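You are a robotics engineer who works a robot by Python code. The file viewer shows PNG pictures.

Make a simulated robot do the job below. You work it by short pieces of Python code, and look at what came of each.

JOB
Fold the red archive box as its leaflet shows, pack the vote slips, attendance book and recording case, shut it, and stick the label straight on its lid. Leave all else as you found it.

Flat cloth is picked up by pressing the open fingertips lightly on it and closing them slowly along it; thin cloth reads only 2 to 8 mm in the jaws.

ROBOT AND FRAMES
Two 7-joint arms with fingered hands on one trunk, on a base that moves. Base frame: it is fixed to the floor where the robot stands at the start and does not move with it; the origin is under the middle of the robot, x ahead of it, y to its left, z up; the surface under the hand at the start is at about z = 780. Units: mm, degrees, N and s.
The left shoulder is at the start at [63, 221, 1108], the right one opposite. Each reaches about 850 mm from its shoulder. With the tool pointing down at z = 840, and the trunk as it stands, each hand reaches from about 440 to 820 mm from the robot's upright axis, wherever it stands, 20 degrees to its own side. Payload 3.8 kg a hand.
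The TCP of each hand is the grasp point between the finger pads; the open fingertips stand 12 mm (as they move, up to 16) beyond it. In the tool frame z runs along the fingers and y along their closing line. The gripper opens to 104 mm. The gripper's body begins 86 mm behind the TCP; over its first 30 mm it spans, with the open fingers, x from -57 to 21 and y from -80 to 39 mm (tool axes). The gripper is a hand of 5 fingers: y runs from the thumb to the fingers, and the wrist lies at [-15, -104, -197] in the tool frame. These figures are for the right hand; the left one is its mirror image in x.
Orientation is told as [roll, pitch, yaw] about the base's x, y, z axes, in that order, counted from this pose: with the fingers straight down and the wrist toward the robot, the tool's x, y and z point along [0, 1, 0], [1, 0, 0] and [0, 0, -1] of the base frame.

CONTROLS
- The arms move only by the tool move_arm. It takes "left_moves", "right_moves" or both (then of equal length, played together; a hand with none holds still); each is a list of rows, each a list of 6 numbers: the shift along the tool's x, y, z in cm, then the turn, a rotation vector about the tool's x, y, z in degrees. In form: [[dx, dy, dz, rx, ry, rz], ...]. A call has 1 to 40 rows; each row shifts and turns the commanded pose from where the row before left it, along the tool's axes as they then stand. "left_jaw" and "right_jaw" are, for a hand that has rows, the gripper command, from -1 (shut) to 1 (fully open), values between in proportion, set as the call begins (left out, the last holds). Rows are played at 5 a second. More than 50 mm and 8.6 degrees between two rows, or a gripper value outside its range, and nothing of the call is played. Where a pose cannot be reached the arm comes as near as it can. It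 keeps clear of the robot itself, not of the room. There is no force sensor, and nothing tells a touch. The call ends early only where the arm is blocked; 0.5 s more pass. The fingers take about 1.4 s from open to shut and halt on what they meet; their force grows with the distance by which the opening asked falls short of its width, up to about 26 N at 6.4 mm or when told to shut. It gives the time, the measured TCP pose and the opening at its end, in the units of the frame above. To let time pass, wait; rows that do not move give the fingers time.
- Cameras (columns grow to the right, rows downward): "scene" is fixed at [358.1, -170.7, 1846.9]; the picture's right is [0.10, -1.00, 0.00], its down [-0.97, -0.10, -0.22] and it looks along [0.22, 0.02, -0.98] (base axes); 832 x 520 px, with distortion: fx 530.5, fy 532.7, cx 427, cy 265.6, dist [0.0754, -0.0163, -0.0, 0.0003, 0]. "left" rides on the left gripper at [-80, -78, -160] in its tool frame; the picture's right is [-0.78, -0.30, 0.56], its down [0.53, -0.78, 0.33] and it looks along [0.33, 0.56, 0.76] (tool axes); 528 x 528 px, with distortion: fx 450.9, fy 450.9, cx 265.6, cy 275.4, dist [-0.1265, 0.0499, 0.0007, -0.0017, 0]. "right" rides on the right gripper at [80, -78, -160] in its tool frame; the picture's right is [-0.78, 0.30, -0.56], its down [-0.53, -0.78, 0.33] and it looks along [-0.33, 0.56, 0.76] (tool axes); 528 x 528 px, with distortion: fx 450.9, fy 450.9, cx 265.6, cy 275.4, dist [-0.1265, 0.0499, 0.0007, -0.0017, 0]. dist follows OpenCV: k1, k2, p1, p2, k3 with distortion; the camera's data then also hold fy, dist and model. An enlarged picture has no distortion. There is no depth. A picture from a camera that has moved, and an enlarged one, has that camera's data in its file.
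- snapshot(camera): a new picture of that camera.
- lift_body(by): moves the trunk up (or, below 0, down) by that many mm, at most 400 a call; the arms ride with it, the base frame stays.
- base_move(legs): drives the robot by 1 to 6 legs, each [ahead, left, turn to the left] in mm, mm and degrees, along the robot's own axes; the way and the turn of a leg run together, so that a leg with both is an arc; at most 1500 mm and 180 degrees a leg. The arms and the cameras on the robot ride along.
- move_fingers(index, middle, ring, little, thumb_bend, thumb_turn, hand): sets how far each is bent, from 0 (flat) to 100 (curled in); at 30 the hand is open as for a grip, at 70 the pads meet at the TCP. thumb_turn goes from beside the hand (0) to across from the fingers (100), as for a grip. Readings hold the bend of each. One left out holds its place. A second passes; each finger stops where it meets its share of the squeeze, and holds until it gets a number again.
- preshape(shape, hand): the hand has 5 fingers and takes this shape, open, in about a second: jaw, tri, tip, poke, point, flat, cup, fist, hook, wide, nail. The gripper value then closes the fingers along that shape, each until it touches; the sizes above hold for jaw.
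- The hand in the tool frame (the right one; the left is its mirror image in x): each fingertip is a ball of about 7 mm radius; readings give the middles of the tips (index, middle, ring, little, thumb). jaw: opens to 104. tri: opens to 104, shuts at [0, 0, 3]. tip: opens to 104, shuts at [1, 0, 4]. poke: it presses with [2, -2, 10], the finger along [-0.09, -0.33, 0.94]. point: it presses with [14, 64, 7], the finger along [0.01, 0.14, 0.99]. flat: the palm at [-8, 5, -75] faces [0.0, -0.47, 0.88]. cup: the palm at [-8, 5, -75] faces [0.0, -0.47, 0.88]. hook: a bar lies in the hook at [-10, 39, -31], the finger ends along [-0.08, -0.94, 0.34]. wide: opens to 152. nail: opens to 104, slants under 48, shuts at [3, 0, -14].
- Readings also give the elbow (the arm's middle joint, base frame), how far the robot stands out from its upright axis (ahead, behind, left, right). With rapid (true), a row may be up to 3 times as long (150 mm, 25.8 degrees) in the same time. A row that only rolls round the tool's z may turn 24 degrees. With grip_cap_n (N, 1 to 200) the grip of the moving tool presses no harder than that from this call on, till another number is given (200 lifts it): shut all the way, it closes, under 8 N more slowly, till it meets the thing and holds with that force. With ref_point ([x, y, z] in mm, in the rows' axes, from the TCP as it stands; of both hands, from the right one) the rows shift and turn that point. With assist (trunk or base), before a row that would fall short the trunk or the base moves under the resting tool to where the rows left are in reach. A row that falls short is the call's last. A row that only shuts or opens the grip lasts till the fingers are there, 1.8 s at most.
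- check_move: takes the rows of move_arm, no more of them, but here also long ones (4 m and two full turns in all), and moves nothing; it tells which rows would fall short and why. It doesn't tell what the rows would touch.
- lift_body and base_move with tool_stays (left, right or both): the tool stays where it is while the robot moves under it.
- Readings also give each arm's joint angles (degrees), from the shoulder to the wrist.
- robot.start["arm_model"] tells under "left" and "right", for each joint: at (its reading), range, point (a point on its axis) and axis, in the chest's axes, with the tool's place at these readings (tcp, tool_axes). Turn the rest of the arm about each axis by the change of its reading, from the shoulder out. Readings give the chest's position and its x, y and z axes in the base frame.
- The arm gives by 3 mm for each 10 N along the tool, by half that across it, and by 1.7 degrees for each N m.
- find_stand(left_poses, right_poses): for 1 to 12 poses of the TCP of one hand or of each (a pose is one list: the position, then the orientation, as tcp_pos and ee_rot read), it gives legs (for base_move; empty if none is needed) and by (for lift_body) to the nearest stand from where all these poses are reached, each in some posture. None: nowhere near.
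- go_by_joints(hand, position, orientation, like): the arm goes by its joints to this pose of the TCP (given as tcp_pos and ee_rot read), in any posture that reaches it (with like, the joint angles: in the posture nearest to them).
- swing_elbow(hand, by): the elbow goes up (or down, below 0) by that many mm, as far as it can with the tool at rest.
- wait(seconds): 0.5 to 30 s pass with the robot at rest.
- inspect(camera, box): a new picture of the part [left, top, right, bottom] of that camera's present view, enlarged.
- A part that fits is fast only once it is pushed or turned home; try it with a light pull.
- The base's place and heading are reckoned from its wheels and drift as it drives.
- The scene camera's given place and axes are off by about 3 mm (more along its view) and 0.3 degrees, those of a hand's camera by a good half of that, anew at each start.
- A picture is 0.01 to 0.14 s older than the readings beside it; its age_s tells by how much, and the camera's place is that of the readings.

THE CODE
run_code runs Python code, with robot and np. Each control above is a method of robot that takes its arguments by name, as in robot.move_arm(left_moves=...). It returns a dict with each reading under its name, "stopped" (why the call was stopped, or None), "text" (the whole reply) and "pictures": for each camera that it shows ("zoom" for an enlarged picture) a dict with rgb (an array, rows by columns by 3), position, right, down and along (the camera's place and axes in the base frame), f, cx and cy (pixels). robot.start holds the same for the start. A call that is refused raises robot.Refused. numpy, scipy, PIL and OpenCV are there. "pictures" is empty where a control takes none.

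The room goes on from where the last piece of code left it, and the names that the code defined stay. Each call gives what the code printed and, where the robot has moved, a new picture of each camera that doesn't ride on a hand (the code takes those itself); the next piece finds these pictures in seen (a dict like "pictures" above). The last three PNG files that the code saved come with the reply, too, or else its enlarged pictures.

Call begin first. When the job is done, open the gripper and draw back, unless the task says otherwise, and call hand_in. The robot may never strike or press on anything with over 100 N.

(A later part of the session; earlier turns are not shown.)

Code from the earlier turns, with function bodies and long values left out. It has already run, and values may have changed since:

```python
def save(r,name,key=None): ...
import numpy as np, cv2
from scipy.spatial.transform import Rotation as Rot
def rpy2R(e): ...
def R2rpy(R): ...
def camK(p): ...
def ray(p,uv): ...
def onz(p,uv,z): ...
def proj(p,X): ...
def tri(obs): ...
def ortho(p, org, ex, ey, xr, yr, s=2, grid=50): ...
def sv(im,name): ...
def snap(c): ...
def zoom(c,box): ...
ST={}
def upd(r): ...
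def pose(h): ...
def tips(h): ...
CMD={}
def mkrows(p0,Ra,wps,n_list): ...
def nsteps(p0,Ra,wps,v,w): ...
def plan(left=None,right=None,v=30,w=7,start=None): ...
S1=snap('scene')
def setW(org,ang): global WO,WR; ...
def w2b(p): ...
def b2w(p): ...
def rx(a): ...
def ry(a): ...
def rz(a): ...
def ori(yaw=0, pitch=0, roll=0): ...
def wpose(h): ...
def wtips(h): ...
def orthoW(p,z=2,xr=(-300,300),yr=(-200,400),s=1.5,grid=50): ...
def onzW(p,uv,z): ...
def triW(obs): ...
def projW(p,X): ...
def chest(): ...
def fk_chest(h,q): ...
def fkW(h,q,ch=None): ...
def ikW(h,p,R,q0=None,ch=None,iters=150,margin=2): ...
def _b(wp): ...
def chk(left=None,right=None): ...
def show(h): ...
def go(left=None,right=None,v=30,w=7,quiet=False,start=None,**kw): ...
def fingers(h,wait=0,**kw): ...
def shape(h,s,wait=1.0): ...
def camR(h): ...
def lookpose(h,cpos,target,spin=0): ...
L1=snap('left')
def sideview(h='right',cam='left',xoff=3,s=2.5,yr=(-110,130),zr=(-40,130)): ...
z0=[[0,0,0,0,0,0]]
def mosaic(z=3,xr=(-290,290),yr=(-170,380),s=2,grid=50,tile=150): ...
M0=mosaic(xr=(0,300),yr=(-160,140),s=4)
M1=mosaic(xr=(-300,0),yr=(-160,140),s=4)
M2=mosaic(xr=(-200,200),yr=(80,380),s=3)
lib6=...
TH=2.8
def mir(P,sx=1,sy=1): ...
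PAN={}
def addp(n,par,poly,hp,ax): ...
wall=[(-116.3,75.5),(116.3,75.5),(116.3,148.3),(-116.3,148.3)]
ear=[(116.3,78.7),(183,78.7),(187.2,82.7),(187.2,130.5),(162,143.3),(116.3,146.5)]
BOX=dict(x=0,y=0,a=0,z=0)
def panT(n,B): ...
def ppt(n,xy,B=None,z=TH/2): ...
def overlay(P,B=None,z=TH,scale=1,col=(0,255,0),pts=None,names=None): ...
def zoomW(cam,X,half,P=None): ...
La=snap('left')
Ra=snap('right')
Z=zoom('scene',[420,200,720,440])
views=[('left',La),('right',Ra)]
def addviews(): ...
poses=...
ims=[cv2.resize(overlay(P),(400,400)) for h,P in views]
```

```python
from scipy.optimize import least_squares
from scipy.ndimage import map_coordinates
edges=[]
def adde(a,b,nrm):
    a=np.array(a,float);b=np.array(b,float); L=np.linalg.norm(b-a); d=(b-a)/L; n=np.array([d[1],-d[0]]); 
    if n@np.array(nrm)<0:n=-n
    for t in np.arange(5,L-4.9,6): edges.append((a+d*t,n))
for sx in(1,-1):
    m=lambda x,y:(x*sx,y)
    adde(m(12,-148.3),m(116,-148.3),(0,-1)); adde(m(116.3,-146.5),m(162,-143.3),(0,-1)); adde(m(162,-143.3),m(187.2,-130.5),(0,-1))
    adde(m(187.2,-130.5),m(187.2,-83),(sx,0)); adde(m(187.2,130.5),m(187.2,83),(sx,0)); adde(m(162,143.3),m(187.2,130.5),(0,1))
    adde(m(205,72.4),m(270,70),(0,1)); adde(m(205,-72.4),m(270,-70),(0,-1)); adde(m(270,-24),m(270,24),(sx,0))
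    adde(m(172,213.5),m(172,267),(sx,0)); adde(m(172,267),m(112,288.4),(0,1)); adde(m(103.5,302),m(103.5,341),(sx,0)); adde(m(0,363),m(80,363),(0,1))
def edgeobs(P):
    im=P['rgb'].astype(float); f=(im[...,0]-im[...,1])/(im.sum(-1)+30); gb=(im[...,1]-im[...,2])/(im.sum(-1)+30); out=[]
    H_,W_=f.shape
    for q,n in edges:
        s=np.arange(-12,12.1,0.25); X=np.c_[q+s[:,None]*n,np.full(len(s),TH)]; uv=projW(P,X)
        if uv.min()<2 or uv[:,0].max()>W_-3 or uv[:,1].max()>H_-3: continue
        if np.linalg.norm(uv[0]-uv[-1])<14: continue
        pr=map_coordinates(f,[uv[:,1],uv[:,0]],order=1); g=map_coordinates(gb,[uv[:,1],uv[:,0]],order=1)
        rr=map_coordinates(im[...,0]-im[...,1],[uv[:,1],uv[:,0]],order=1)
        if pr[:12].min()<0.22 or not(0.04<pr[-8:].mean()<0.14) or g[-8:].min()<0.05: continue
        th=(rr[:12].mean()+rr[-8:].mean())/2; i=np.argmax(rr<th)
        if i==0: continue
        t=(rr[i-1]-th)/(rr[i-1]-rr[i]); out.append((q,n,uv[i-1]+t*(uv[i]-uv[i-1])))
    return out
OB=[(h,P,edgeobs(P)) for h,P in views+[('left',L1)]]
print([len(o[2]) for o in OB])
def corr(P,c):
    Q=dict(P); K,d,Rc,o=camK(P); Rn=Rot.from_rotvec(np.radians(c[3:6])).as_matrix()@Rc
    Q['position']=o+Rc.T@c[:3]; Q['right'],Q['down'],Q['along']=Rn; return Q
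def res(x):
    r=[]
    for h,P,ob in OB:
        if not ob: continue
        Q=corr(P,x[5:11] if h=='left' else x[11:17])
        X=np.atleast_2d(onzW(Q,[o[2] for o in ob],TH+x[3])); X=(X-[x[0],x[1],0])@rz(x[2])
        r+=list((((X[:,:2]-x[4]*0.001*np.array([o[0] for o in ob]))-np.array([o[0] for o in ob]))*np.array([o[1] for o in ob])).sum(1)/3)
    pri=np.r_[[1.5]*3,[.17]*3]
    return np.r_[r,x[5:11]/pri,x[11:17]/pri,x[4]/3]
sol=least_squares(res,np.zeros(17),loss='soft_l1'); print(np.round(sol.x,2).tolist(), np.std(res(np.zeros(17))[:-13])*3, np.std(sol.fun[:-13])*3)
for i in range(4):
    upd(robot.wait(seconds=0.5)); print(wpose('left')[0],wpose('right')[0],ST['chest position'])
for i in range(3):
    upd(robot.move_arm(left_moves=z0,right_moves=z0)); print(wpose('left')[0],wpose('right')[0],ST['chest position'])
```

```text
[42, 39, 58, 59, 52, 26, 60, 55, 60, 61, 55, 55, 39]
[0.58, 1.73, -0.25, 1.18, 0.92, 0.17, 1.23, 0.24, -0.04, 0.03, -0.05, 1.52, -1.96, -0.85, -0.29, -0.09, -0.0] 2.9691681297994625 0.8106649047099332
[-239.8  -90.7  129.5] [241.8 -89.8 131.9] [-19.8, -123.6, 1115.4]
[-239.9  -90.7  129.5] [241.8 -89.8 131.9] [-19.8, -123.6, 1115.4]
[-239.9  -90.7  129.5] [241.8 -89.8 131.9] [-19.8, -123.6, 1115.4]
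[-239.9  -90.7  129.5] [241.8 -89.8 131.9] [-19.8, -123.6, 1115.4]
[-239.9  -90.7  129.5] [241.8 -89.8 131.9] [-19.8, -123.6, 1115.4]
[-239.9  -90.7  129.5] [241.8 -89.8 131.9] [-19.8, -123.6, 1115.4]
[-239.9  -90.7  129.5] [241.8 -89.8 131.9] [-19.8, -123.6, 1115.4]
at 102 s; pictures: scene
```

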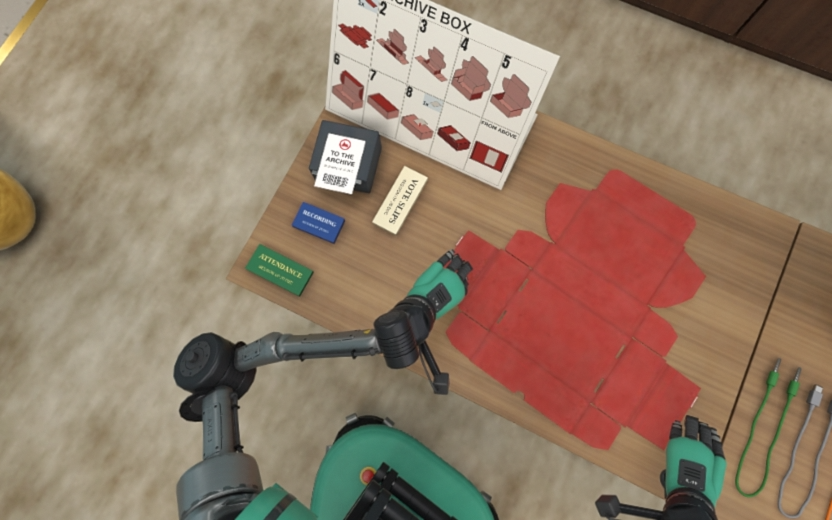

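```python
xs=sol.x.copy()
WO_old,WR_old=WO.copy(),WR.copy()
setW(w2b([xs[0],xs[1],xs[3]]),-30+xs[2])
SC_R=WR@WR_old.T; SC_t=WO-SC_R@WO_old
CC={'left':xs[5:11],'right':xs[11:17]}
def fixcam(P,c):
    if c=='scene':
        Q=dict(P); Q['position']=SC_R@np.array(P['position'])+SC_t
        for k in('right','down','along'): Q[k]=SC_R@np.array(P[k])
        return Q
    # rotate about the full view's axes
    full=LASTFULL.get(c,P); K,d,Rc,o=camK(full); cc=CC[c]
    Rn=Rot.from_rotvec(np.radians(cc[3:6])).as_matrix()@Rc; M=Rn.T@Rc
    Q=dict(P); Q['position']=np.array(P['position'])+Rc.T@cc[:3]
    for k in('right','down','along'): Q[k]=M@np.array(P[k])
    return Q
LASTFULL={}
def snap(c):
    P=list(robot.snapshot(camera=c)['pictures'].values())[0]; LASTFULL[c]=P; return fixcam(P,c)
def zoom(c,box):
    if c!='scene':
        p,R=pose(c); U,_,Vt=np.linalg.svd(camR(c)); M=(U@Vt)@R.T; LASTFULL[c]=dict(f=1,cx=0,cy=0,position=p,right=M[0],down=M[1],along=M[2])
    return fixcam(list(robot.inspect(camera=c,box=[int(b) for b in box])['pictures'].values())[0],c)
S1=snap('scene')
ERR={'left':[],'right':[]}
def resync(h): CMD[h]=pose(h); ERR[h]=[]
def cw(h): return b2w(CMD[h][0]),WR.T@CMD[h][1]
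def chk(left=None,right=None):
    rows,H=plan(_b(left),_b(right),45,8,CMD)
    if max(len(x) for x in rows.values())>40: rows,H=plan(_b(left),_b(right),150,30,CMD)
    r=robot.check_move(**{h+'_moves':rows[h] for h in rows}); return '\n'.join(l for l in r['text'].split('\n') if 'fingertips at' not in l)
def go(left=None,right=None,v=30,w=7,quiet=False,check=True,**kw):
    if check:
        t=chk(left,right)
        if 'every row' not in t: raise RuntimeError('not run: '+t)
    rows,H=plan(_b(left),_b(right),v,w,CMD)
    n=max(len(x) for x in rows.values()); r=None
    for i in range(0,n,40):
        r=upd(robot.move_arm(**{h+'_moves':rows[h][i:i+40] for h in rows},**kw))
        if r['stopped']:
            for h in H: resync(h)
            raise RuntimeError('STOPPED: '+str(r['stopped'])+' '+str({h:wpose(h)[0] for h in H}))
    for h in H:
        CMD[h]=H[h][-1]
        p,R=pose(h); e=(p-H[h][-1][0])@WR; a=np.degrees(Rot.from_matrix(R@H[h][-1][1].T).as_rotvec())@WR
        ERR[h].append(np.r_[e,a])
        if not quiet or np.linalg.norm(e)>4: print(h,'at',b2w(p),'err',e,'rot err',a,'q',np.round(ST[h+'_joint angles']))
    return r
def rebias(h,n=6):
    m=np.mean(ERR[h][-n:],0); p,R=CMD[h]; CMD[h]=(p+WR@m[:3],Rot.from_rotvec(WR@np.radians(m[3:])).as_matrix()@R); print(h,'bias',m,'sd',np.std(ERR[h][-n:],0)); ERR[h]=[]
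def V(*a): return np.array(a,float)
resync('left'); resync('right')
for i in range(8):
    go(left=(V(-200,-60,130+6*(i%2)),ori(-50)),right=(V(200,-100,130+6*(i%2)),ori(30)),quiet=True)
rebias('left',8); rebias('right',8)
```

```text
left bias [-0.6  1.1  1.4  0.3  0.1  0. ] sd [0.5 1.  0.6 0.  0.  0. ]
right bias [-1.4  0.7 -1.   0.1 -0.2  0.3] sd [1.  0.5 0.7 0.1 0.1 0. ]
at 108 s; pictures: scene
```

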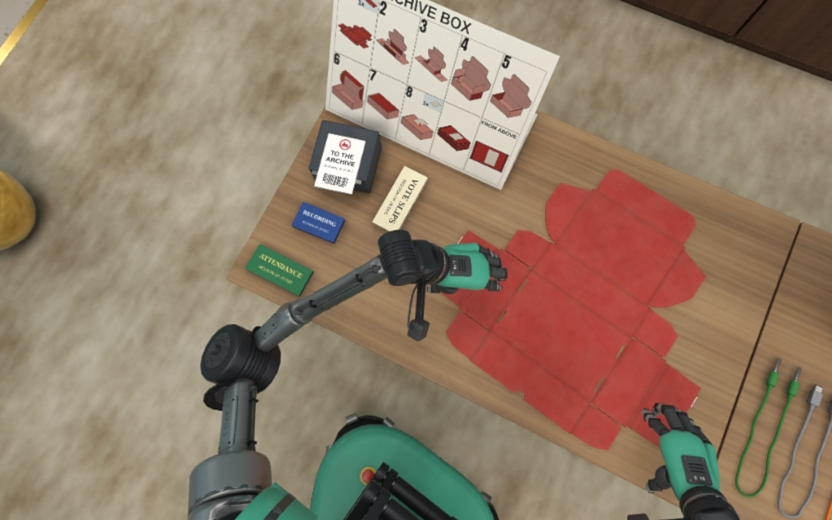

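```python
def jaw(h,val,n=1,**kw):
    return upd(robot.move_arm(**{h+'_moves':[[0,0,0,0,0,0]]*n,h+'_jaw':val},**kw))
shape('right','nail'); jaw('right',-0.4); upd(robot.wait(seconds=0.5)); print(ST['right_fingertips'],ST['right_bend'],ST['right_finger_gap'])
fingers('right',index=0,middle=0,ring=0,little=0,wait=1.5); print(ST['right_fingertips'],ST['right_bend'])
go(left=(V(-45,15,40),ori(-90)))
for z in (20,17,15,14,13,12,11,10,9):
    go(left=(V(-45,15,z),ori(-90)),quiet=True); print(z,ERR['left'][-1],wtips('left')[:,2],np.array(ST['left_fingertips'])[[0,1,4]].ravel())
sv(overlay(snap('left'),scale=2),'a.png')
```

```text
[[1.7, 23.0, -12.8], [-9.4, -4.4, -47.4], [-25.1, -6.7, -55.3], [-36.2, -7.5, -61.9], [1.6, -24.4, -14.3]] [70.0, 93.0, 95.0, 96.0, 50.0, 100.0] 31.0
[[10.6, 92.3, -19.6], [-9.9, 65.7, -8.4], [-30.1, 55.9, -12.7], [-45.9, 44.7, -26.5], [1.0, -23.3, -14.8]] [5.0, 27.0, 34.0, 45.0, 50.0, 100.0]
left at [-44.6  14.1  40.4] err [ 0.4 -0.9  0.4] rot err [-0.6  0.2 -0.1] q [ 74.   9. -43.  48.  76. -84. -66.]
20 [ 1.2 -1.4  0.6 -0.5  0.1  0. ] [17.8 16.9 20.  39.2 19.1] [ -6.1  57.9   2.8  11.   58.8   3.5  -0.3 -59.9   1.6]
17 [-0.1 -1.1 -1.5 -0.5  0.2  0. ] [12.6 11.7 14.8 34.  14.1] [ -6.1  57.9   2.8  11.   58.8   3.5  -0.3 -59.9   1.6]
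15 [ 1.   0.   0.1 -0.4  0.1  0. ] [12.3 11.4 14.5 33.8 13.6] [ -6.1  57.9   2.8  11.   58.8   3.5  -0.3 -59.9   1.6]
14 [ 0.3 -0.4 -1.7 -0.4  0.1  0. ] [ 9.5  8.6 11.7 31.  10.8] [ -6.1  57.9   2.8  11.   58.8   3.5  -0.3 -59.9   1.6]
13 [ 0.4 -0.3 -1.1 -0.4 -0.   0. ] [ 9.2  8.3 11.4 30.7 10.3] [ -6.1  57.9   2.8  11.   58.8   3.5  -0.3 -59.9   1.6]
12 [-0.2 -0.5  1.  -0.4 -0.2 -0.1] [10.5  9.6 12.7 32.  11.2] [ -6.1  57.9   2.8  11.   58.8   3.5  -0.3 -59.9   1.6]
11 [-0.4 -1.   1.6 -0.4 -0.4  0.1] [10.3  9.5 12.5 31.8 10.6] [ -6.1  57.9   2.8  11.   58.8   3.5  -0.3 -59.9   1.6]
10 [ 1.   0.   2.6 -0.2 -0.5  0.1] [10.3  9.6 12.7 32.1 10.5] [ -6.1  57.9   2.8  11.   58.8   3.5  -0.3 -59.9   1.6]
9 [ 1.2  0.2  3.7 -0.2 -0.8  0.1] [10.7 10.  13.2 32.5 10.3] [ -6.1  57.9   2.8  11.   58.8   3.5  -0.3 -59.9   1.6]
at 122 s; pictures: scene, a.png
```

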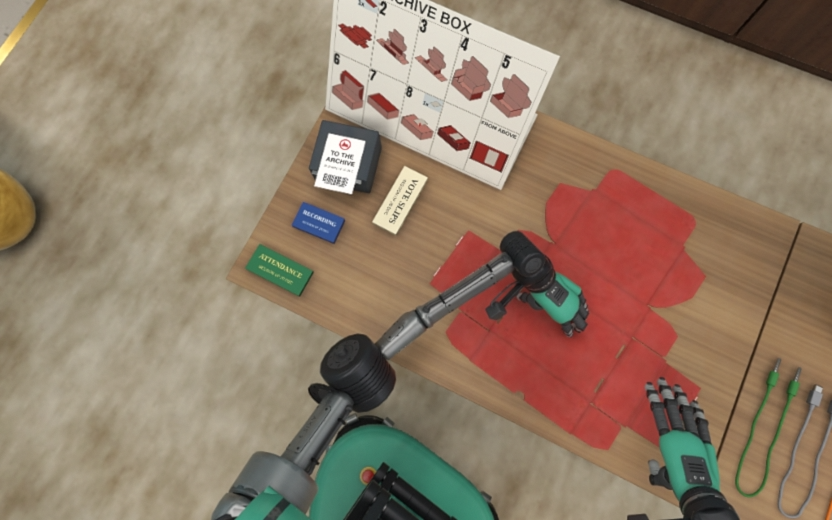

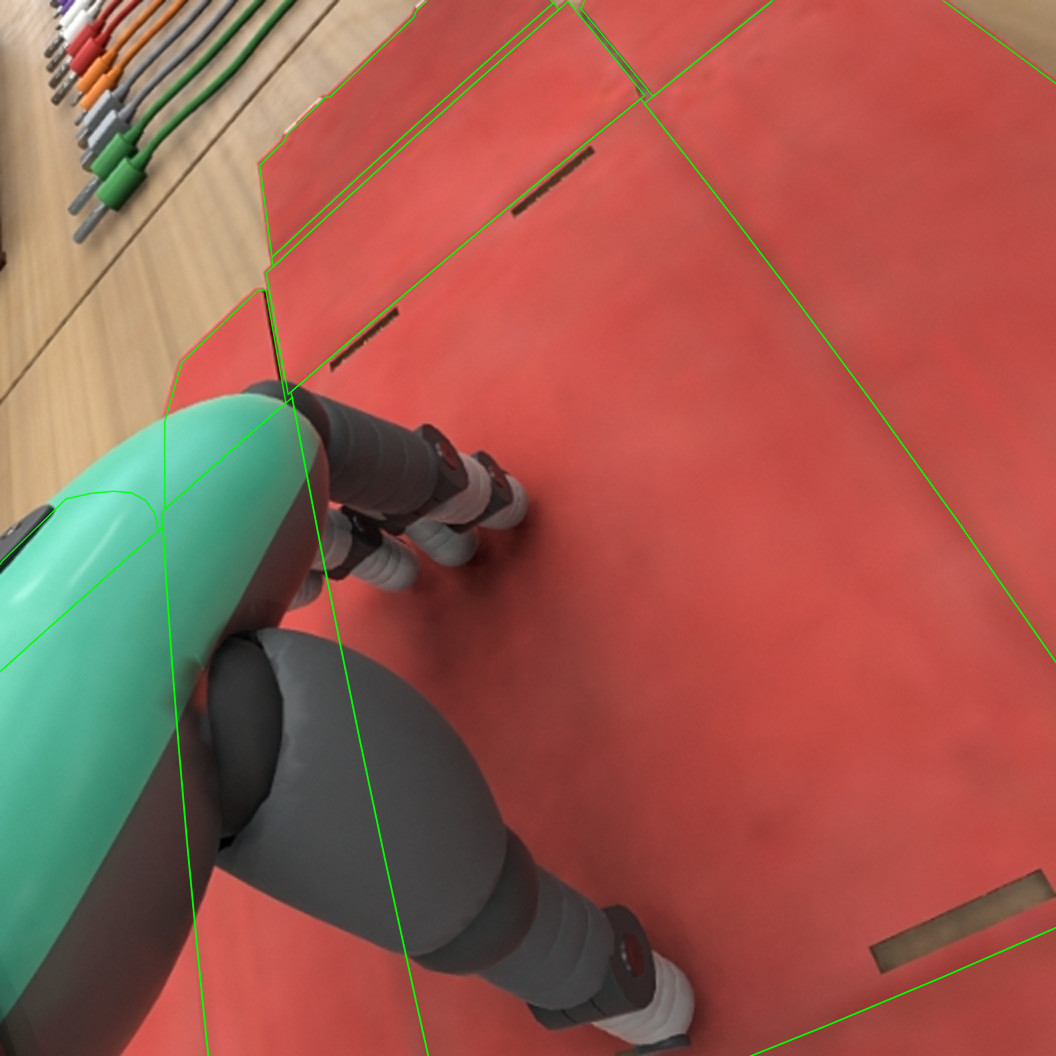

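```python
def at(X,R,pt): return (np.array(X,float)-R@np.array(pt,float),R)
fingers('right',index=0,middle=0,ring=0,little=0); print(ST['right_fingertips'],ST['right_bend'])
th=np.array(ST['right_fingertips'][4]); Rs=ori(0,6)
go(right=[at((120,-163,90),Rs,th),at((75,-163,30),Rs,th)])
for z in (14,11,10,9,8,7,6):
    go(right=at((75,-163,z),Rs,th),quiet=True); print(z,ERR['right'][-1],wtips('right')[:,2],ST['right_fingertips'][4])
P=snap('right'); sv(overlay(P,scale=2),'a.png')
sv(zoomW('right',wtips('right')[4],50,P),'b.png')
```

```text
[[10.6, 96.0, -24.2], [-11.5, 106.4, -18.3], [-32.1, 96.5, -24.0], [-53.1, 76.0, -36.7], [1.5, -22.3, -14.6]] [0.0, 0.0, 0.0, 1.0, 42.0, 100.0]
right at [  78.5 -138.2   19.2] err [2.  1.1 1.4] rot err [-0.3  0.2 -0. ] q [ 70.  48. -82. 128.  23. -82.  82.]
14 [ 2.2 -0.4  1.6 -0.2  0.3 -0. ] [37.3 32.3 37.1 47.3 15.7] [1.5, -22.3, -14.6]
11 [ 0.1  0.2  1.3 -0.2  0.3 -0. ] [34.  29.  33.8 44.  12.4] [1.5, -22.3, -14.6]
10 [ 0.4  1.2  0.2 -0.2  0.3 -0. ] [31.9 26.9 31.7 41.9 10.3] [1.5, -22.3, -14.6]
9 [ 1.8 -0.5  1.2 -0.2  0.3 -0. ] [31.9 26.9 31.7 41.9 10.3] [1.5, -22.3, -14.6]
8 [-0.5  0.5  0.4 -0.2  0.3 -0. ] [30.1 25.1 29.9 40.1  8.5] [1.5, -22.3, -14.6]
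7 [-0.   1.1  1.2 -0.2  0.3 -0. ] [29.9 24.9 29.7 39.9  8.3] [1.5, -22.3, -14.6]
6 [ 0.3  0.7  1.1 -0.2  0.3 -0. ] [28.8 23.8 28.6 38.8  7.2] [1.5, -22.3, -14.6]
at 130 s; pictures: scene, a.png, b.png
```

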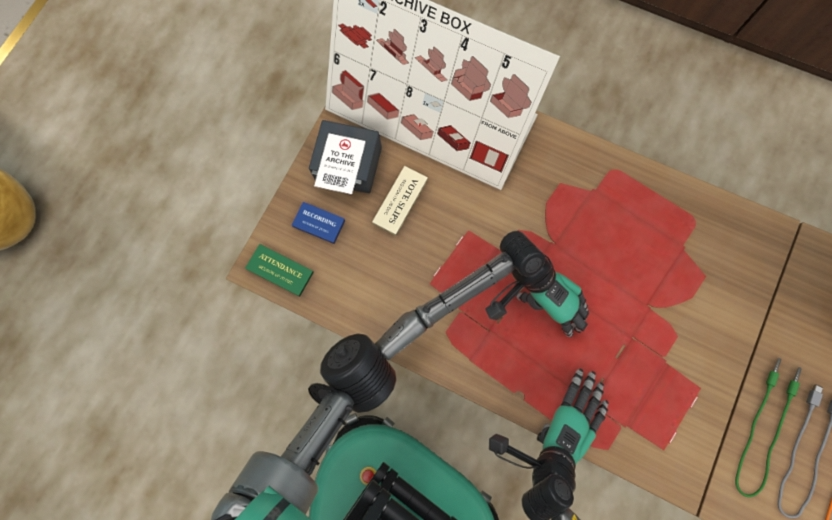

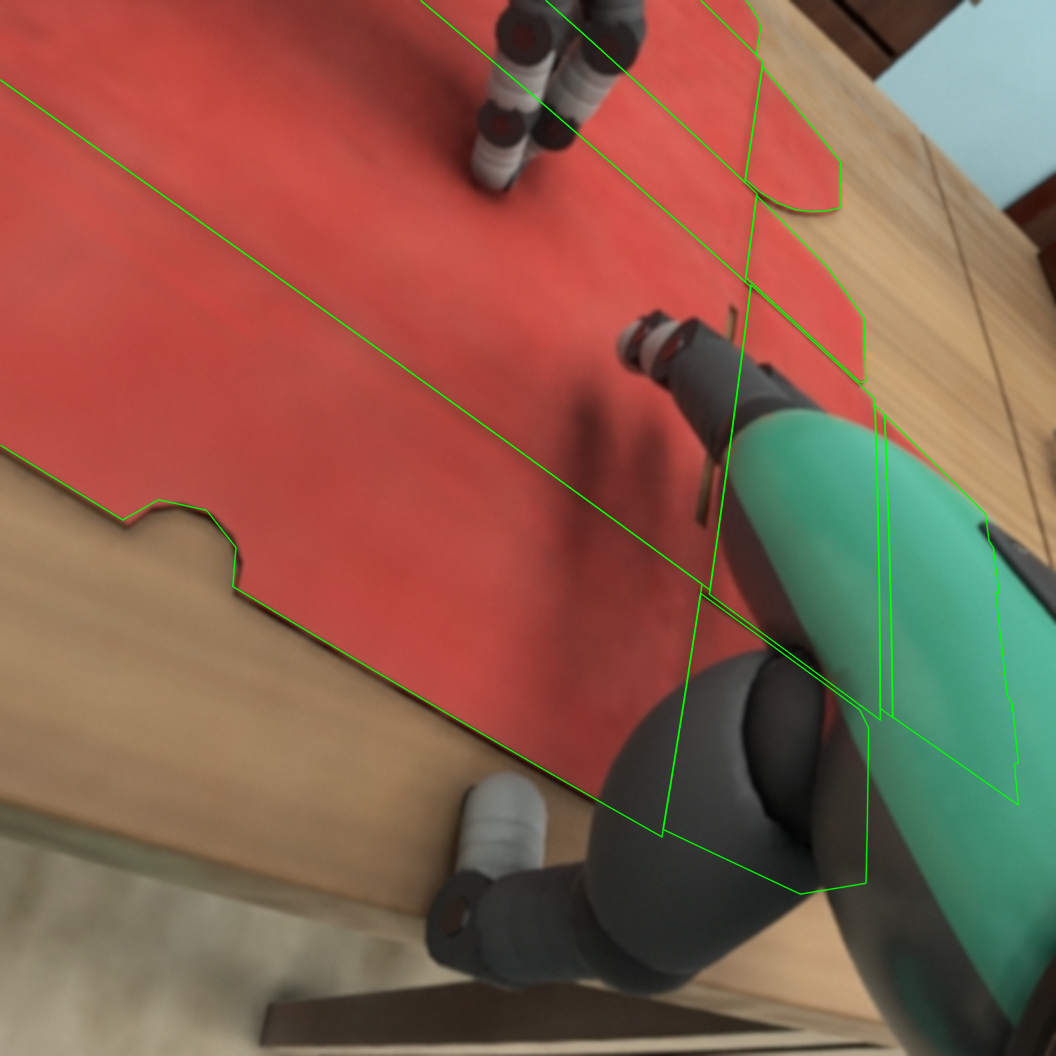

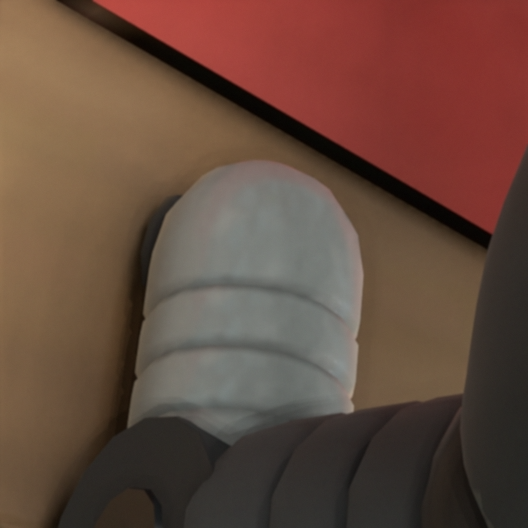

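```python
for z in (5,4):
    go(right=at((75,-163,z),Rs,th),quiet=True); print(z,ERR['right'][-1],wtips('right')[4],ST['right_fingertips'][4])
ims=[]
for y in (-158,-154,-151,-148):
    go(right=at((75,y,4.5),Rs,th),quiet=True,v=3); print(y,ERR['right'][-1],wtips('right')[4],ST['right_fingertips'][4])
    ims.append(overlay(zoomW('right',wtips('right')[4],70,snap('right'))))
sv(np.vstack([np.hstack(ims[:2]),np.hstack(ims[2:])]),'a.png')
```

```text
5 [ 0.5  0.7  1.7 -0.2  0.3 -0. ] [  75.5 -162.3    6.8] [1.5, -22.3, -14.6]
4 [ 0.4 -0.5  1.5 -0.2  0.3 -0. ] [  76.4 -164.     6.5] [0.6, -22.7, -15.6]
-158 [ 1.7 -1.7  1.7 -0.3  0.2 -0. ] [  76.8 -161.1    7. ] [1.4, -23.7, -15.4]
-154 [ 1.2 -1.1  2.2 -0.3  0.3  0.1] [  76.4 -156.5    7.5] [1.4, -23.7, -15.4]
-151 [-0.  -1.2  1.7 -0.3  0.3 -0. ] [  75.5 -155.1    6.7] [1.0, -25.2, -15.3]
-148 [-0.4 -2.9  1.1 -0.4  0.3 -0.2] [  74.2 -154.3    5.8] [1.9, -25.7, -15.0]
at 134 s; pictures: scene, a.png
```

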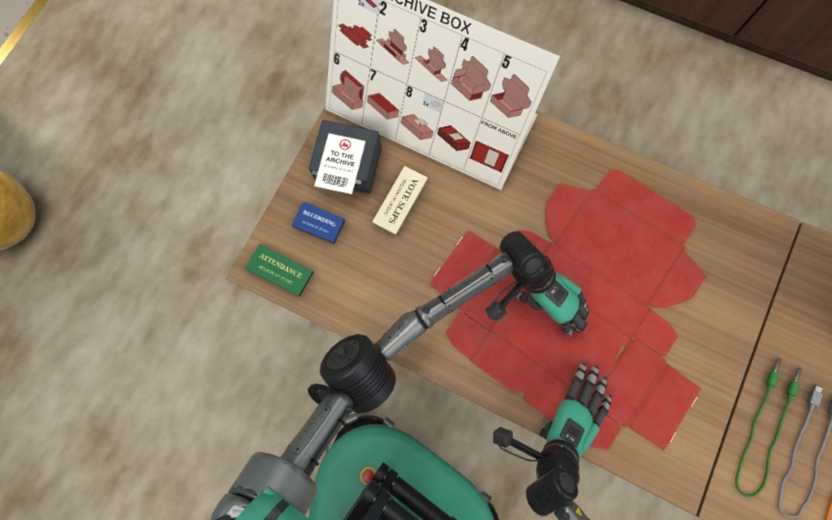

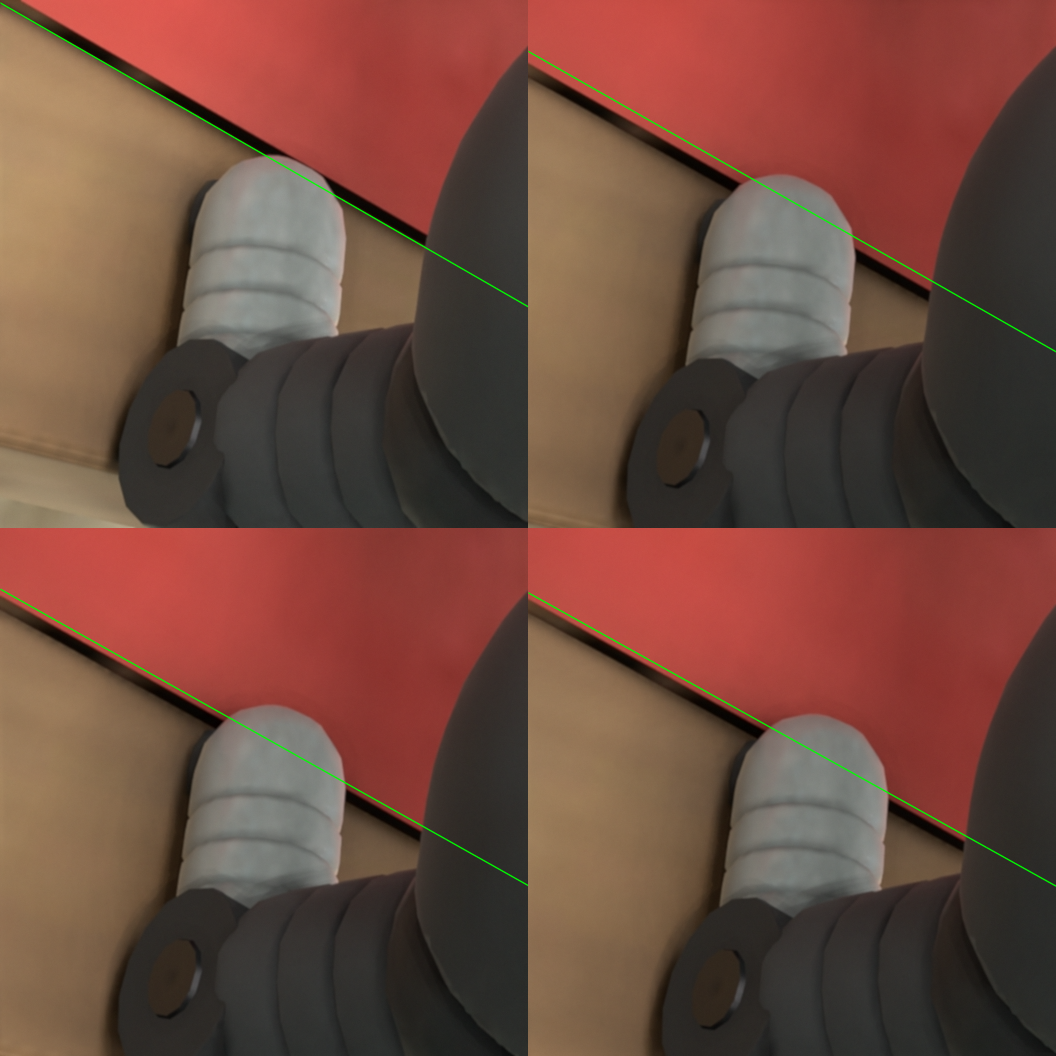

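```python
ims=[]
for y,z in ((-148,8),(-147.5,12),(-147,16),(-146,21)):
    go(right=at((75,y,z),Rs,th),quiet=True,v=2); print(y,z,ERR['right'][-1],wtips('right')[4],ST['right_fingertips'][4])
    ims.append(overlay(zoomW('right',wtips('right')[4],120,snap('right'))))
sv(np.vstack([np.hstack(ims[:2]),np.hstack(ims[2:])]),'a.png')
```

```text
-148 8 [ 0.5 -2.2  0.5 -0.3  0.3 -0.1] [  75.9 -154.3    7.3] [1.1, -26.6, -13.7]
-147.5 12 [ 0.5 -0.8  1.  -0.2  0.3 -0.1] [  75.9 -152.5   11.8] [1.1, -26.6, -13.7]
-147 16 [ 1.2  0.3 -0.5 -0.2  0.3 -0.1] [  75.3 -147.7   15.7] [2.4, -23.3, -14.8]
-146 21 [-0.2 -1.3  0.8 -0.2  0.3 -0.1] [  73.9 -148.3   22. ] [2.4, -23.3, -14.8]
at 137 s; pictures: scene, a.png
```

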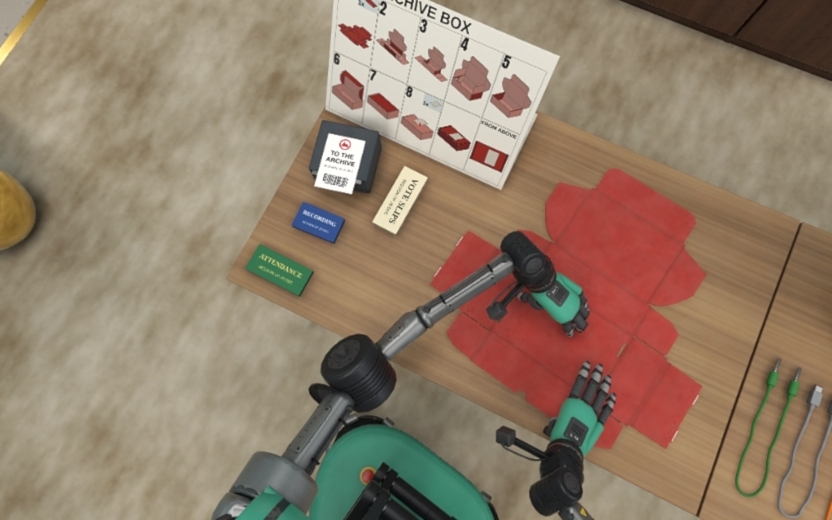

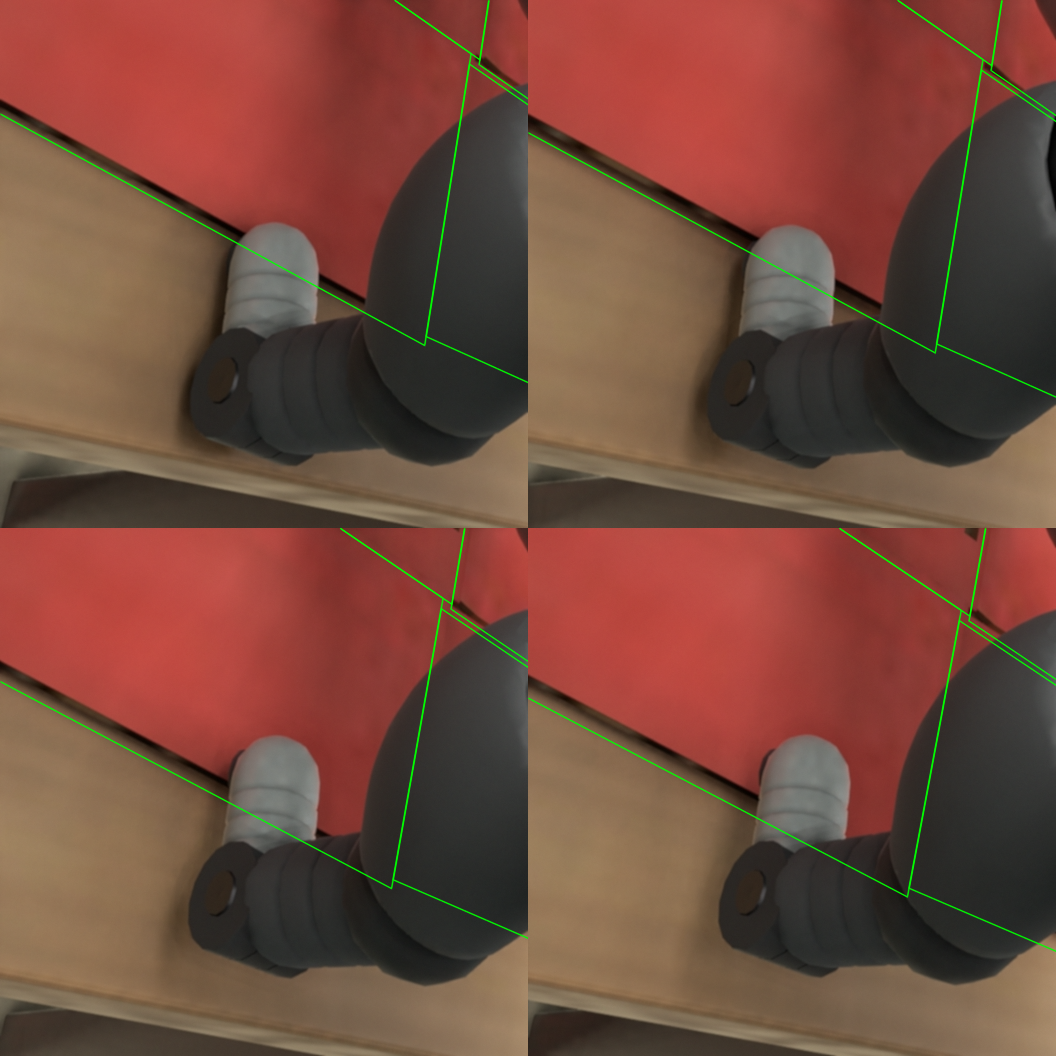

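```python
def edgeobs2(P,B,sel=lambda q:True,rng=12):
    im=P['rgb'].astype(float); f=(im[...,0]-im[...,1])/(im.sum(-1)+30); gb=(im[...,1]-im[...,2])/(im.sum(-1)+30); out=[]
    H_,W_=f.shape; Rb,tb=panT('base',B); rg=im[...,0]-im[...,1]
    for q,n in edges:
        if not sel(q): continue
        s=np.arange(-rng,rng+.1,0.25); X=np.c_[q+s[:,None]*n,np.full(len(s),TH)]@Rb.T+tb; uv=projW(P,X)
        if uv.min()<2 or uv[:,0].max()>W_-3 or uv[:,1].max()>H_-3: continue
        cc=[uv[:,1],uv[:,0]]
        pr=map_coordinates(f,cc,order=1); g=map_coordinates(gb,cc,order=1); rr=map_coordinates(rg,cc,order=1)
        if pr[:12].min()<0.22 or not(0.04<pr[-8:].mean()<0.14) or g[-8:].min()<0.05: continue
        th_=(rr[:12].mean()+rr[-8:].mean())/2; i=np.argmax(rr<th_)
        if i==0: continue
        t=(rr[i-1]-th_)/(rr[i-1]-rr[i]); out.append((q,n,uv[i-1]+t*(uv[i]-uv[i-1])))
    return out
def fitflat(sel=lambda q:True):
    P=zoomW('scene',[BOX['x'],BOX['y']+90,0],170)
    for it in range(3):
        ob=edgeobs2(P,BOX,sel,14); X=onzW(P,[o[2] for o in ob],TH); Q=np.array([o[0] for o in ob]); N=np.array([o[1] for o in ob])
        f=lambda x:((((X-[x[0],x[1],0])@rz(x[2]))[:,:2]-Q)*N).sum(1)
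        s=least_squares(f,[BOX['x'],BOX['y'],BOX['a']],loss='soft_l1',f_scale=0.5); BOX['x'],BOX['y'],BOX['a']=s.x
    print('box',np.round(s.x,2).tolist(),len(ob),np.round(np.median(np.abs(s.fun)),2)); return P
P=fitflat(); sv(overlay(P,scale=1.5),'a.png'); print(wtips('left'),ST['left_fingertips'])
```

```text
box [0.13, 2.64, 0.46] 179 0.15
[[  14.4    9.     9.9]
 [  15.1   26.7    9. ]
 [  16.2   42.9   12.5]
 [  13.1   58.5   31.8]
 [-103.4   14.3    9.5]] [[-6.1, 57.9, 2.8], [11.6, 58.7, 3.7], [27.8, 59.9, 0.3], [43.4, 57.1, -19.1], [-0.3, -59.9, 1.6]]
at 137 s; pictures: a.png
```

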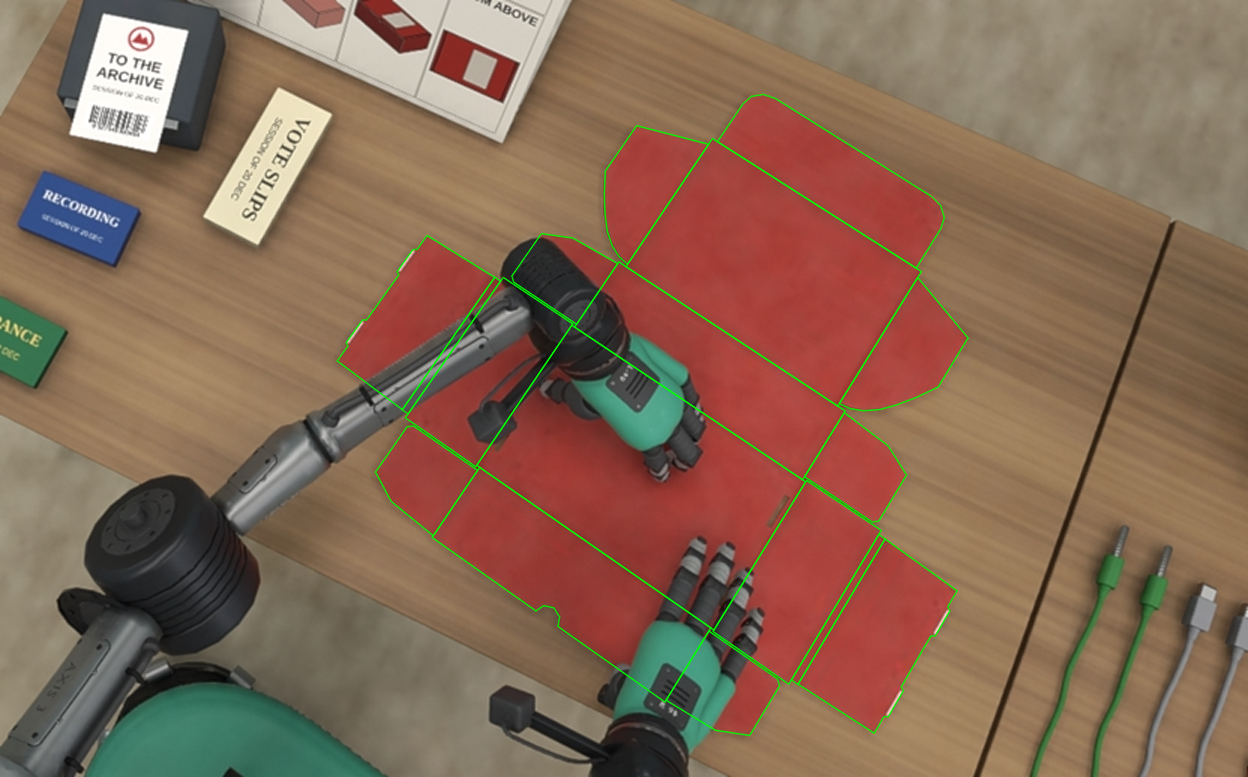

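```python
go(right=at((75,-165,45),Rs,th))
go(left=(V(-45,15,7.5),ori(-90)))
shape('right','jaw',1.0); jaw('right',0.3); 
fingers('right',index=5,middle=5,ring=5,little=5); fingers('right',index=5,middle=5,ring=5,little=5); print(ST['right_fingertips'],ST['right_bend'])
th=np.array(ST['right_fingertips'][4])
Rs=ori(0,0)
print(chk(right=[at((75,-160,10),Rs,th),at((75,-150,10),ori(0,45),th)]))
go(right=at((75,-160,20),Rs,th))
for z in (10,8,7,6,5):
    go(right=at((75,-160,z),Rs,th),quiet=True); print(z,ERR['right'][-1],wtips('right')[:,2],ST['right_fingertips'][4])
sv(overlay(snap('right'),scale=2),'a.png')
```

```text
right at [  77.  -141.3   33.5] err [0.5 0.  0.7] rot err [-0.1  0.3 -0.2] q [ 72.  48. -82. 129.  24. -83.  82.]
left at [-43.1  14.6  11.6] err [ 1.9 -0.4  4.1] rot err [ 0.  -0.8  0.1] q [ 71.   9. -42.  46.  75. -81. -69.]
[[11.0, 91.4, -19.1], [-11.0, 99.8, -12.7], [-30.6, 93.1, -19.0], [-51.7, 74.5, -33.2], [0.0, -42.1, 2.6]] [4.0, 5.0, 4.0, 4.0, 33.0, 100.0]
every row is in reach
right at [  75.2 -116.8   24.3] err [0.2 1.1 1.7] rot err [-0.2  0.3  0. ] q [ 73.  45. -80. 120.  33. -81.  76.]
10 [ 0.7  0.2  1.  -0.   0.2  0. ] [32.9 26.3 31.8 46.6 11. ] [0.0, -42.1, 2.6]
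8 [ 1.5 -0.1  1.2 -0.   0.2  0. ] [31.1 24.5 30.  44.8  9.2] [0.0, -42.1, 2.6]
7 [ 0.2 -0.2  1.2 -0.   0.2  0. ] [30.1 23.5 29.  43.8  8.2] [0.0, -42.1, 2.6]
6 [ 1.4 -0.3  1.1 -0.   0.2  0. ] [29.  22.4 27.9 42.7  7.1] [0.0, -42.1, 2.6]
5 [-0.2  0.   1.  -0.   0.3  0. ] [27.9 21.3 26.8 41.5  6. ] [0.0, -42.1, 2.6]
at 148 s; pictures: scene, a.png
```

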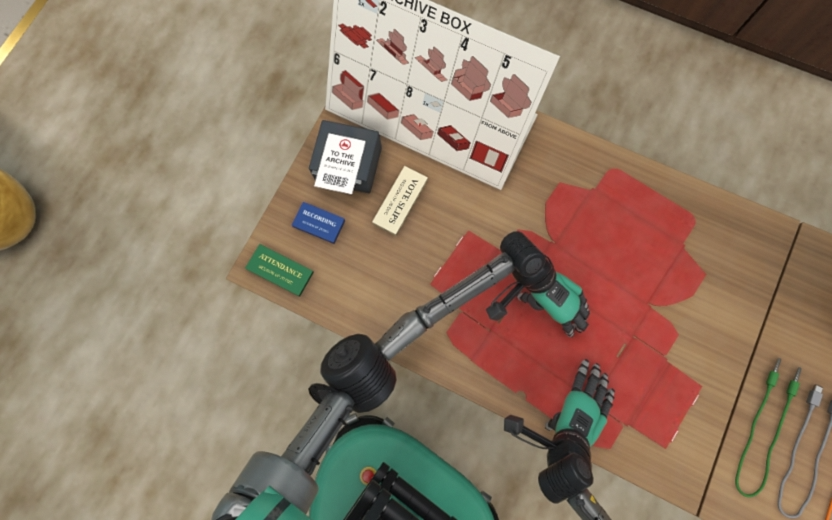

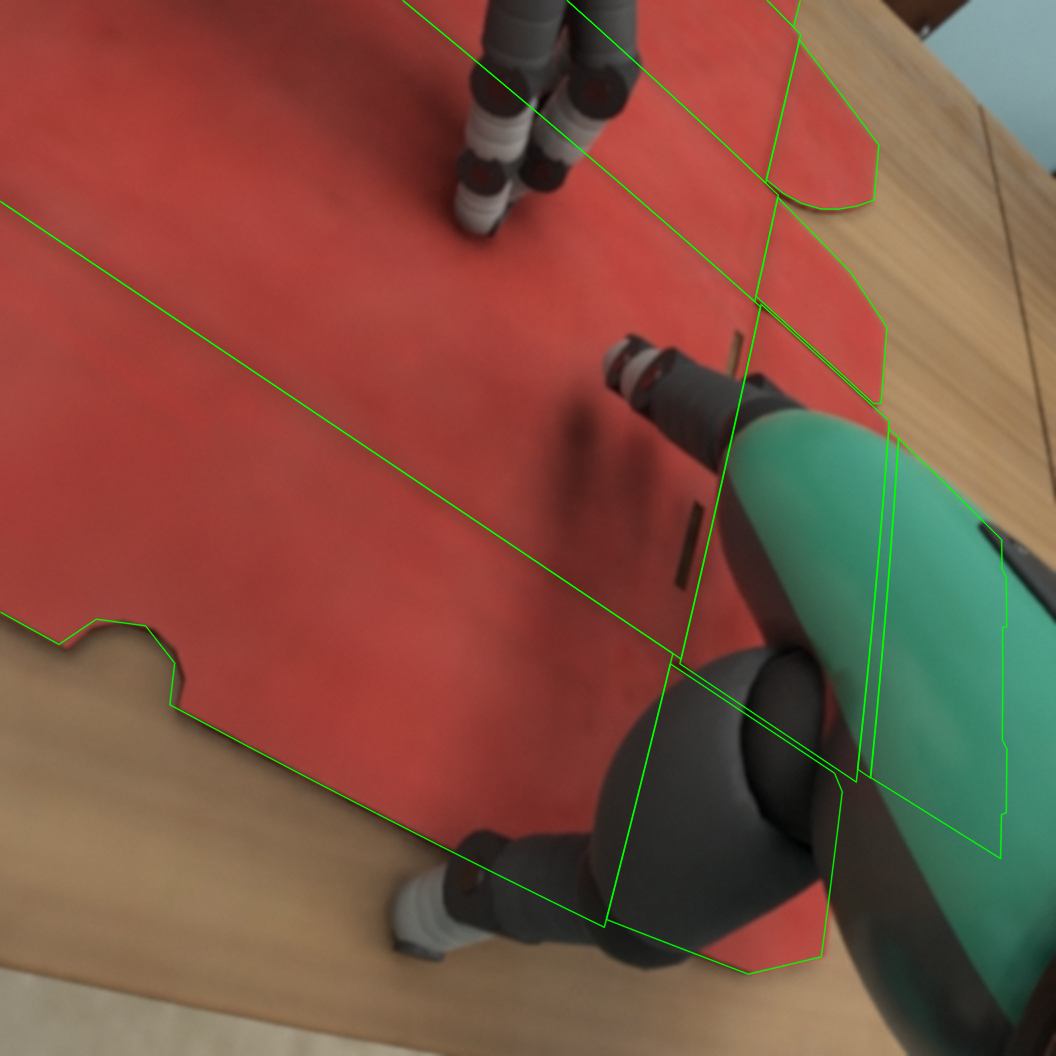

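```python
ims=[]
def rep(h,i=4): print(ERR[h][-1],wtips(h)[i],ST[h+'_fingertips'][i])
go(right=at((75,-148,5.3),Rs,th),v=3,quiet=True); rep('right')
ims.append(overlay(zoomW('right',wtips('right')[4],120,snap('right'))))
for pit,y,z in ((15,-148,5.8),(30,-147.5,6.3),(45,-147,7)):
    go(right=[at((75,y,z),ori(0,pit-d),th) for d in (10,5,0)],quiet=True); rep('right')
    ims.append(overlay(zoomW('right',wtips('right')[4],120,snap('right'))))
sv(np.vstack([np.hstack(ims[:2]),np.hstack(ims[2:])]),'a.png')
sv(overlay(snap('left'),scale=2),'b.png')
```

```text
[ 0.1  0.1  0.3 -0.1  0.2  0. ] [  74.3 -149.6    5. ] [0.8, -43.8, 3.3]
[ 0.5 -0.7  0.8 -0.3  0.2  0.1] [  75.1 -149.3    5.7] [0.4, -42.9, 3.5]
[-0.2 -1.2  2.  -0.1  0.4  0.2] [  74.3 -149.     7.2] [0.4, -42.9, 3.5]
[ 0.8 -0.8  1.8 -0.1  0.3 -0.1] [  76.3 -148.     8.4] [-0.6, -42.6, 2.8]
at 153 s; pictures: scene, a.png, b.png
```

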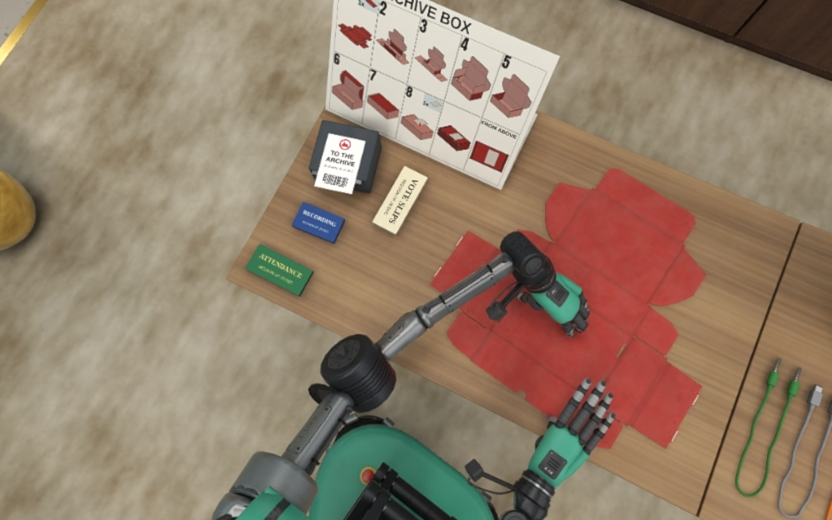

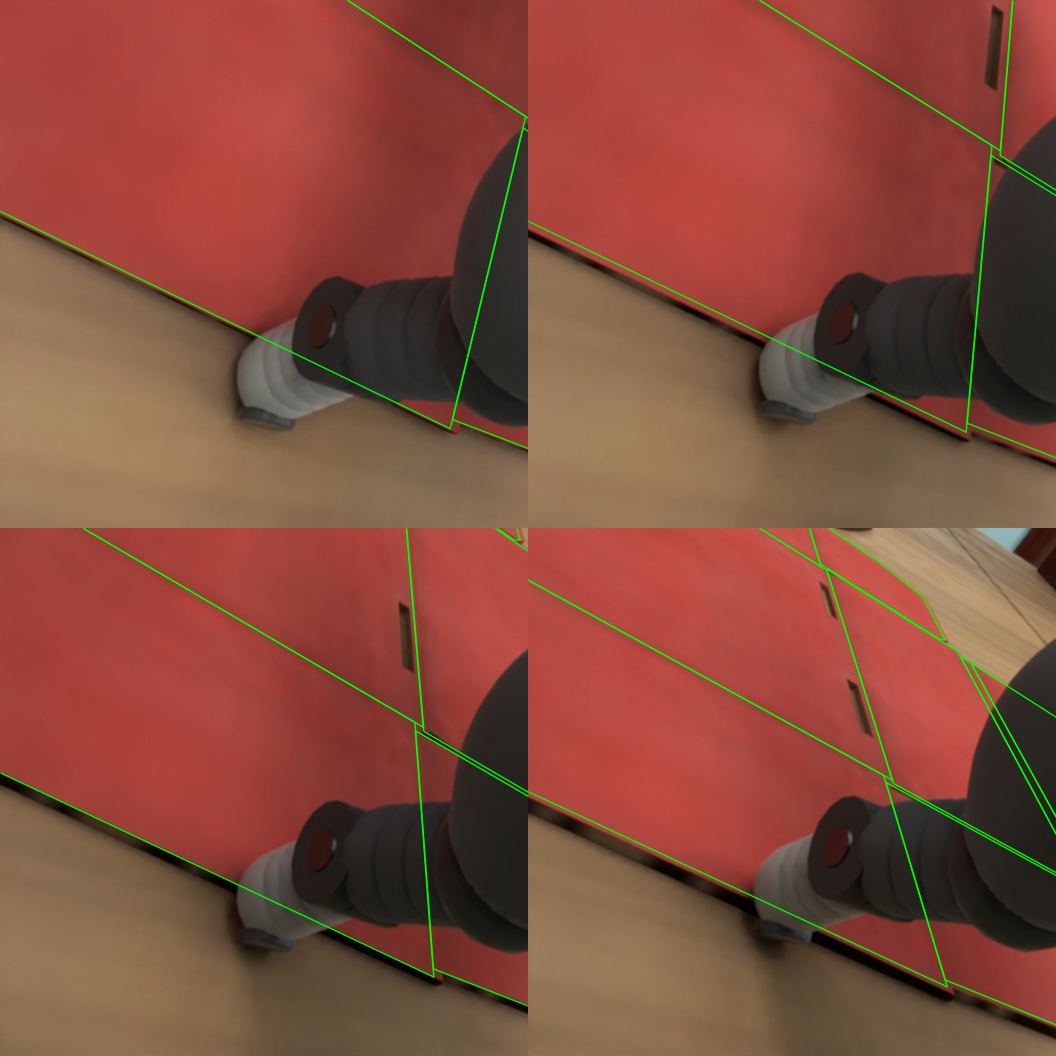

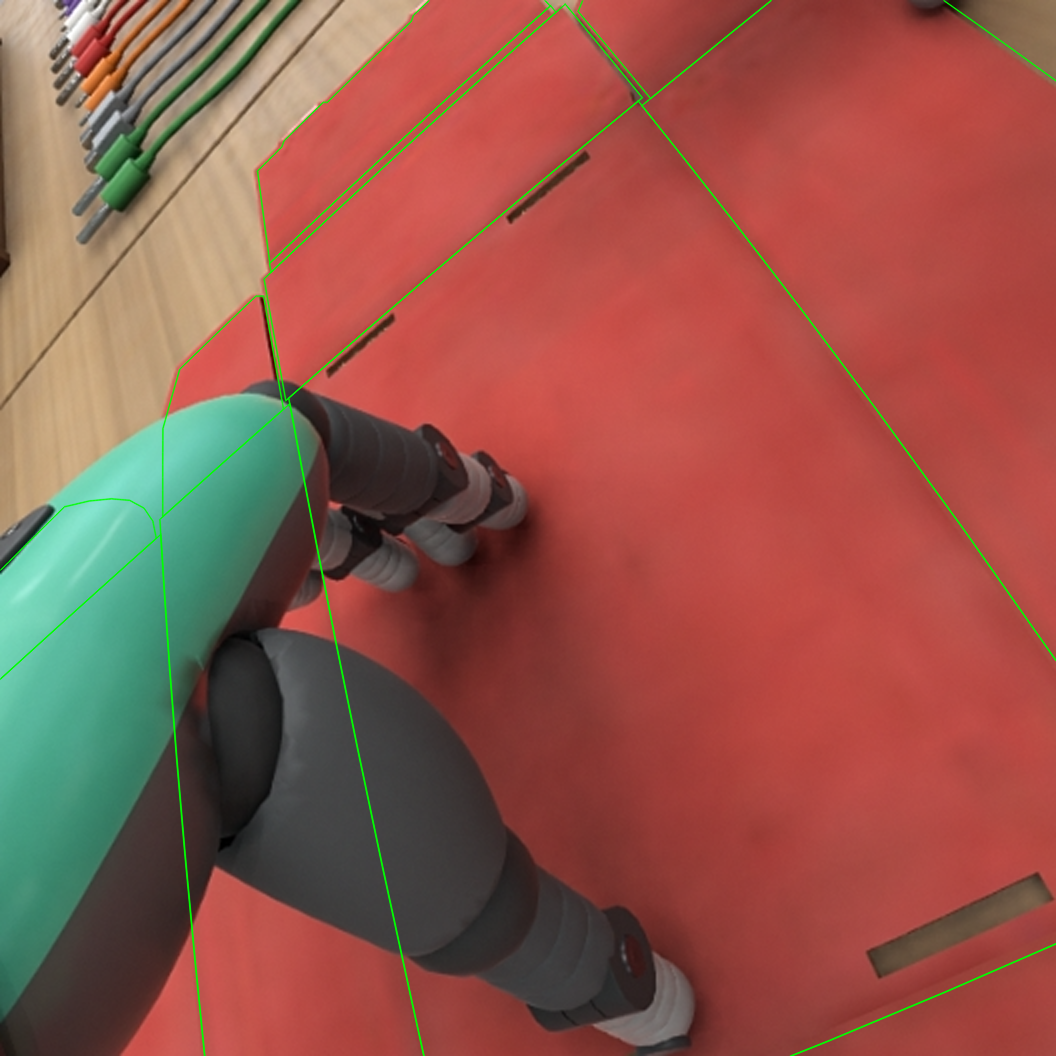

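```python
go(right=at((95,-190,60),ori(0,45),th))
go(left=(V(-45,15,10),ori(-90)))
go(left=(V(-45,-35,10),ori(-90)),v=6)
P=fitflat(); sv(orthoW(P,0,(-300,300),(-280,120),2,50),'a.png')
```

```text
right at [  95.1 -161.6   93.1] err [0.1 0.4 1.5] rot err [-0.1  0.3 -0.1] q [ 62.  55. -96. 142. -35. -89.  95.]
left at [-42.9  16.3  12.3] err [2.1 1.3 2.3] rot err [-0.2 -0.7  0.2] q [ 72.   9. -42.  46.  75. -81. -69.]
left at [-44.7 -35.6  13.9] err [ 0.3 -0.6  3.9] rot err [ 0.  -0.3  0.2] q [ 62.  17. -42.  69.  74. -82. -58.]
box [0.13, 2.49, 0.47] 187 0.15
at 157 s; pictures: scene, a.png
```

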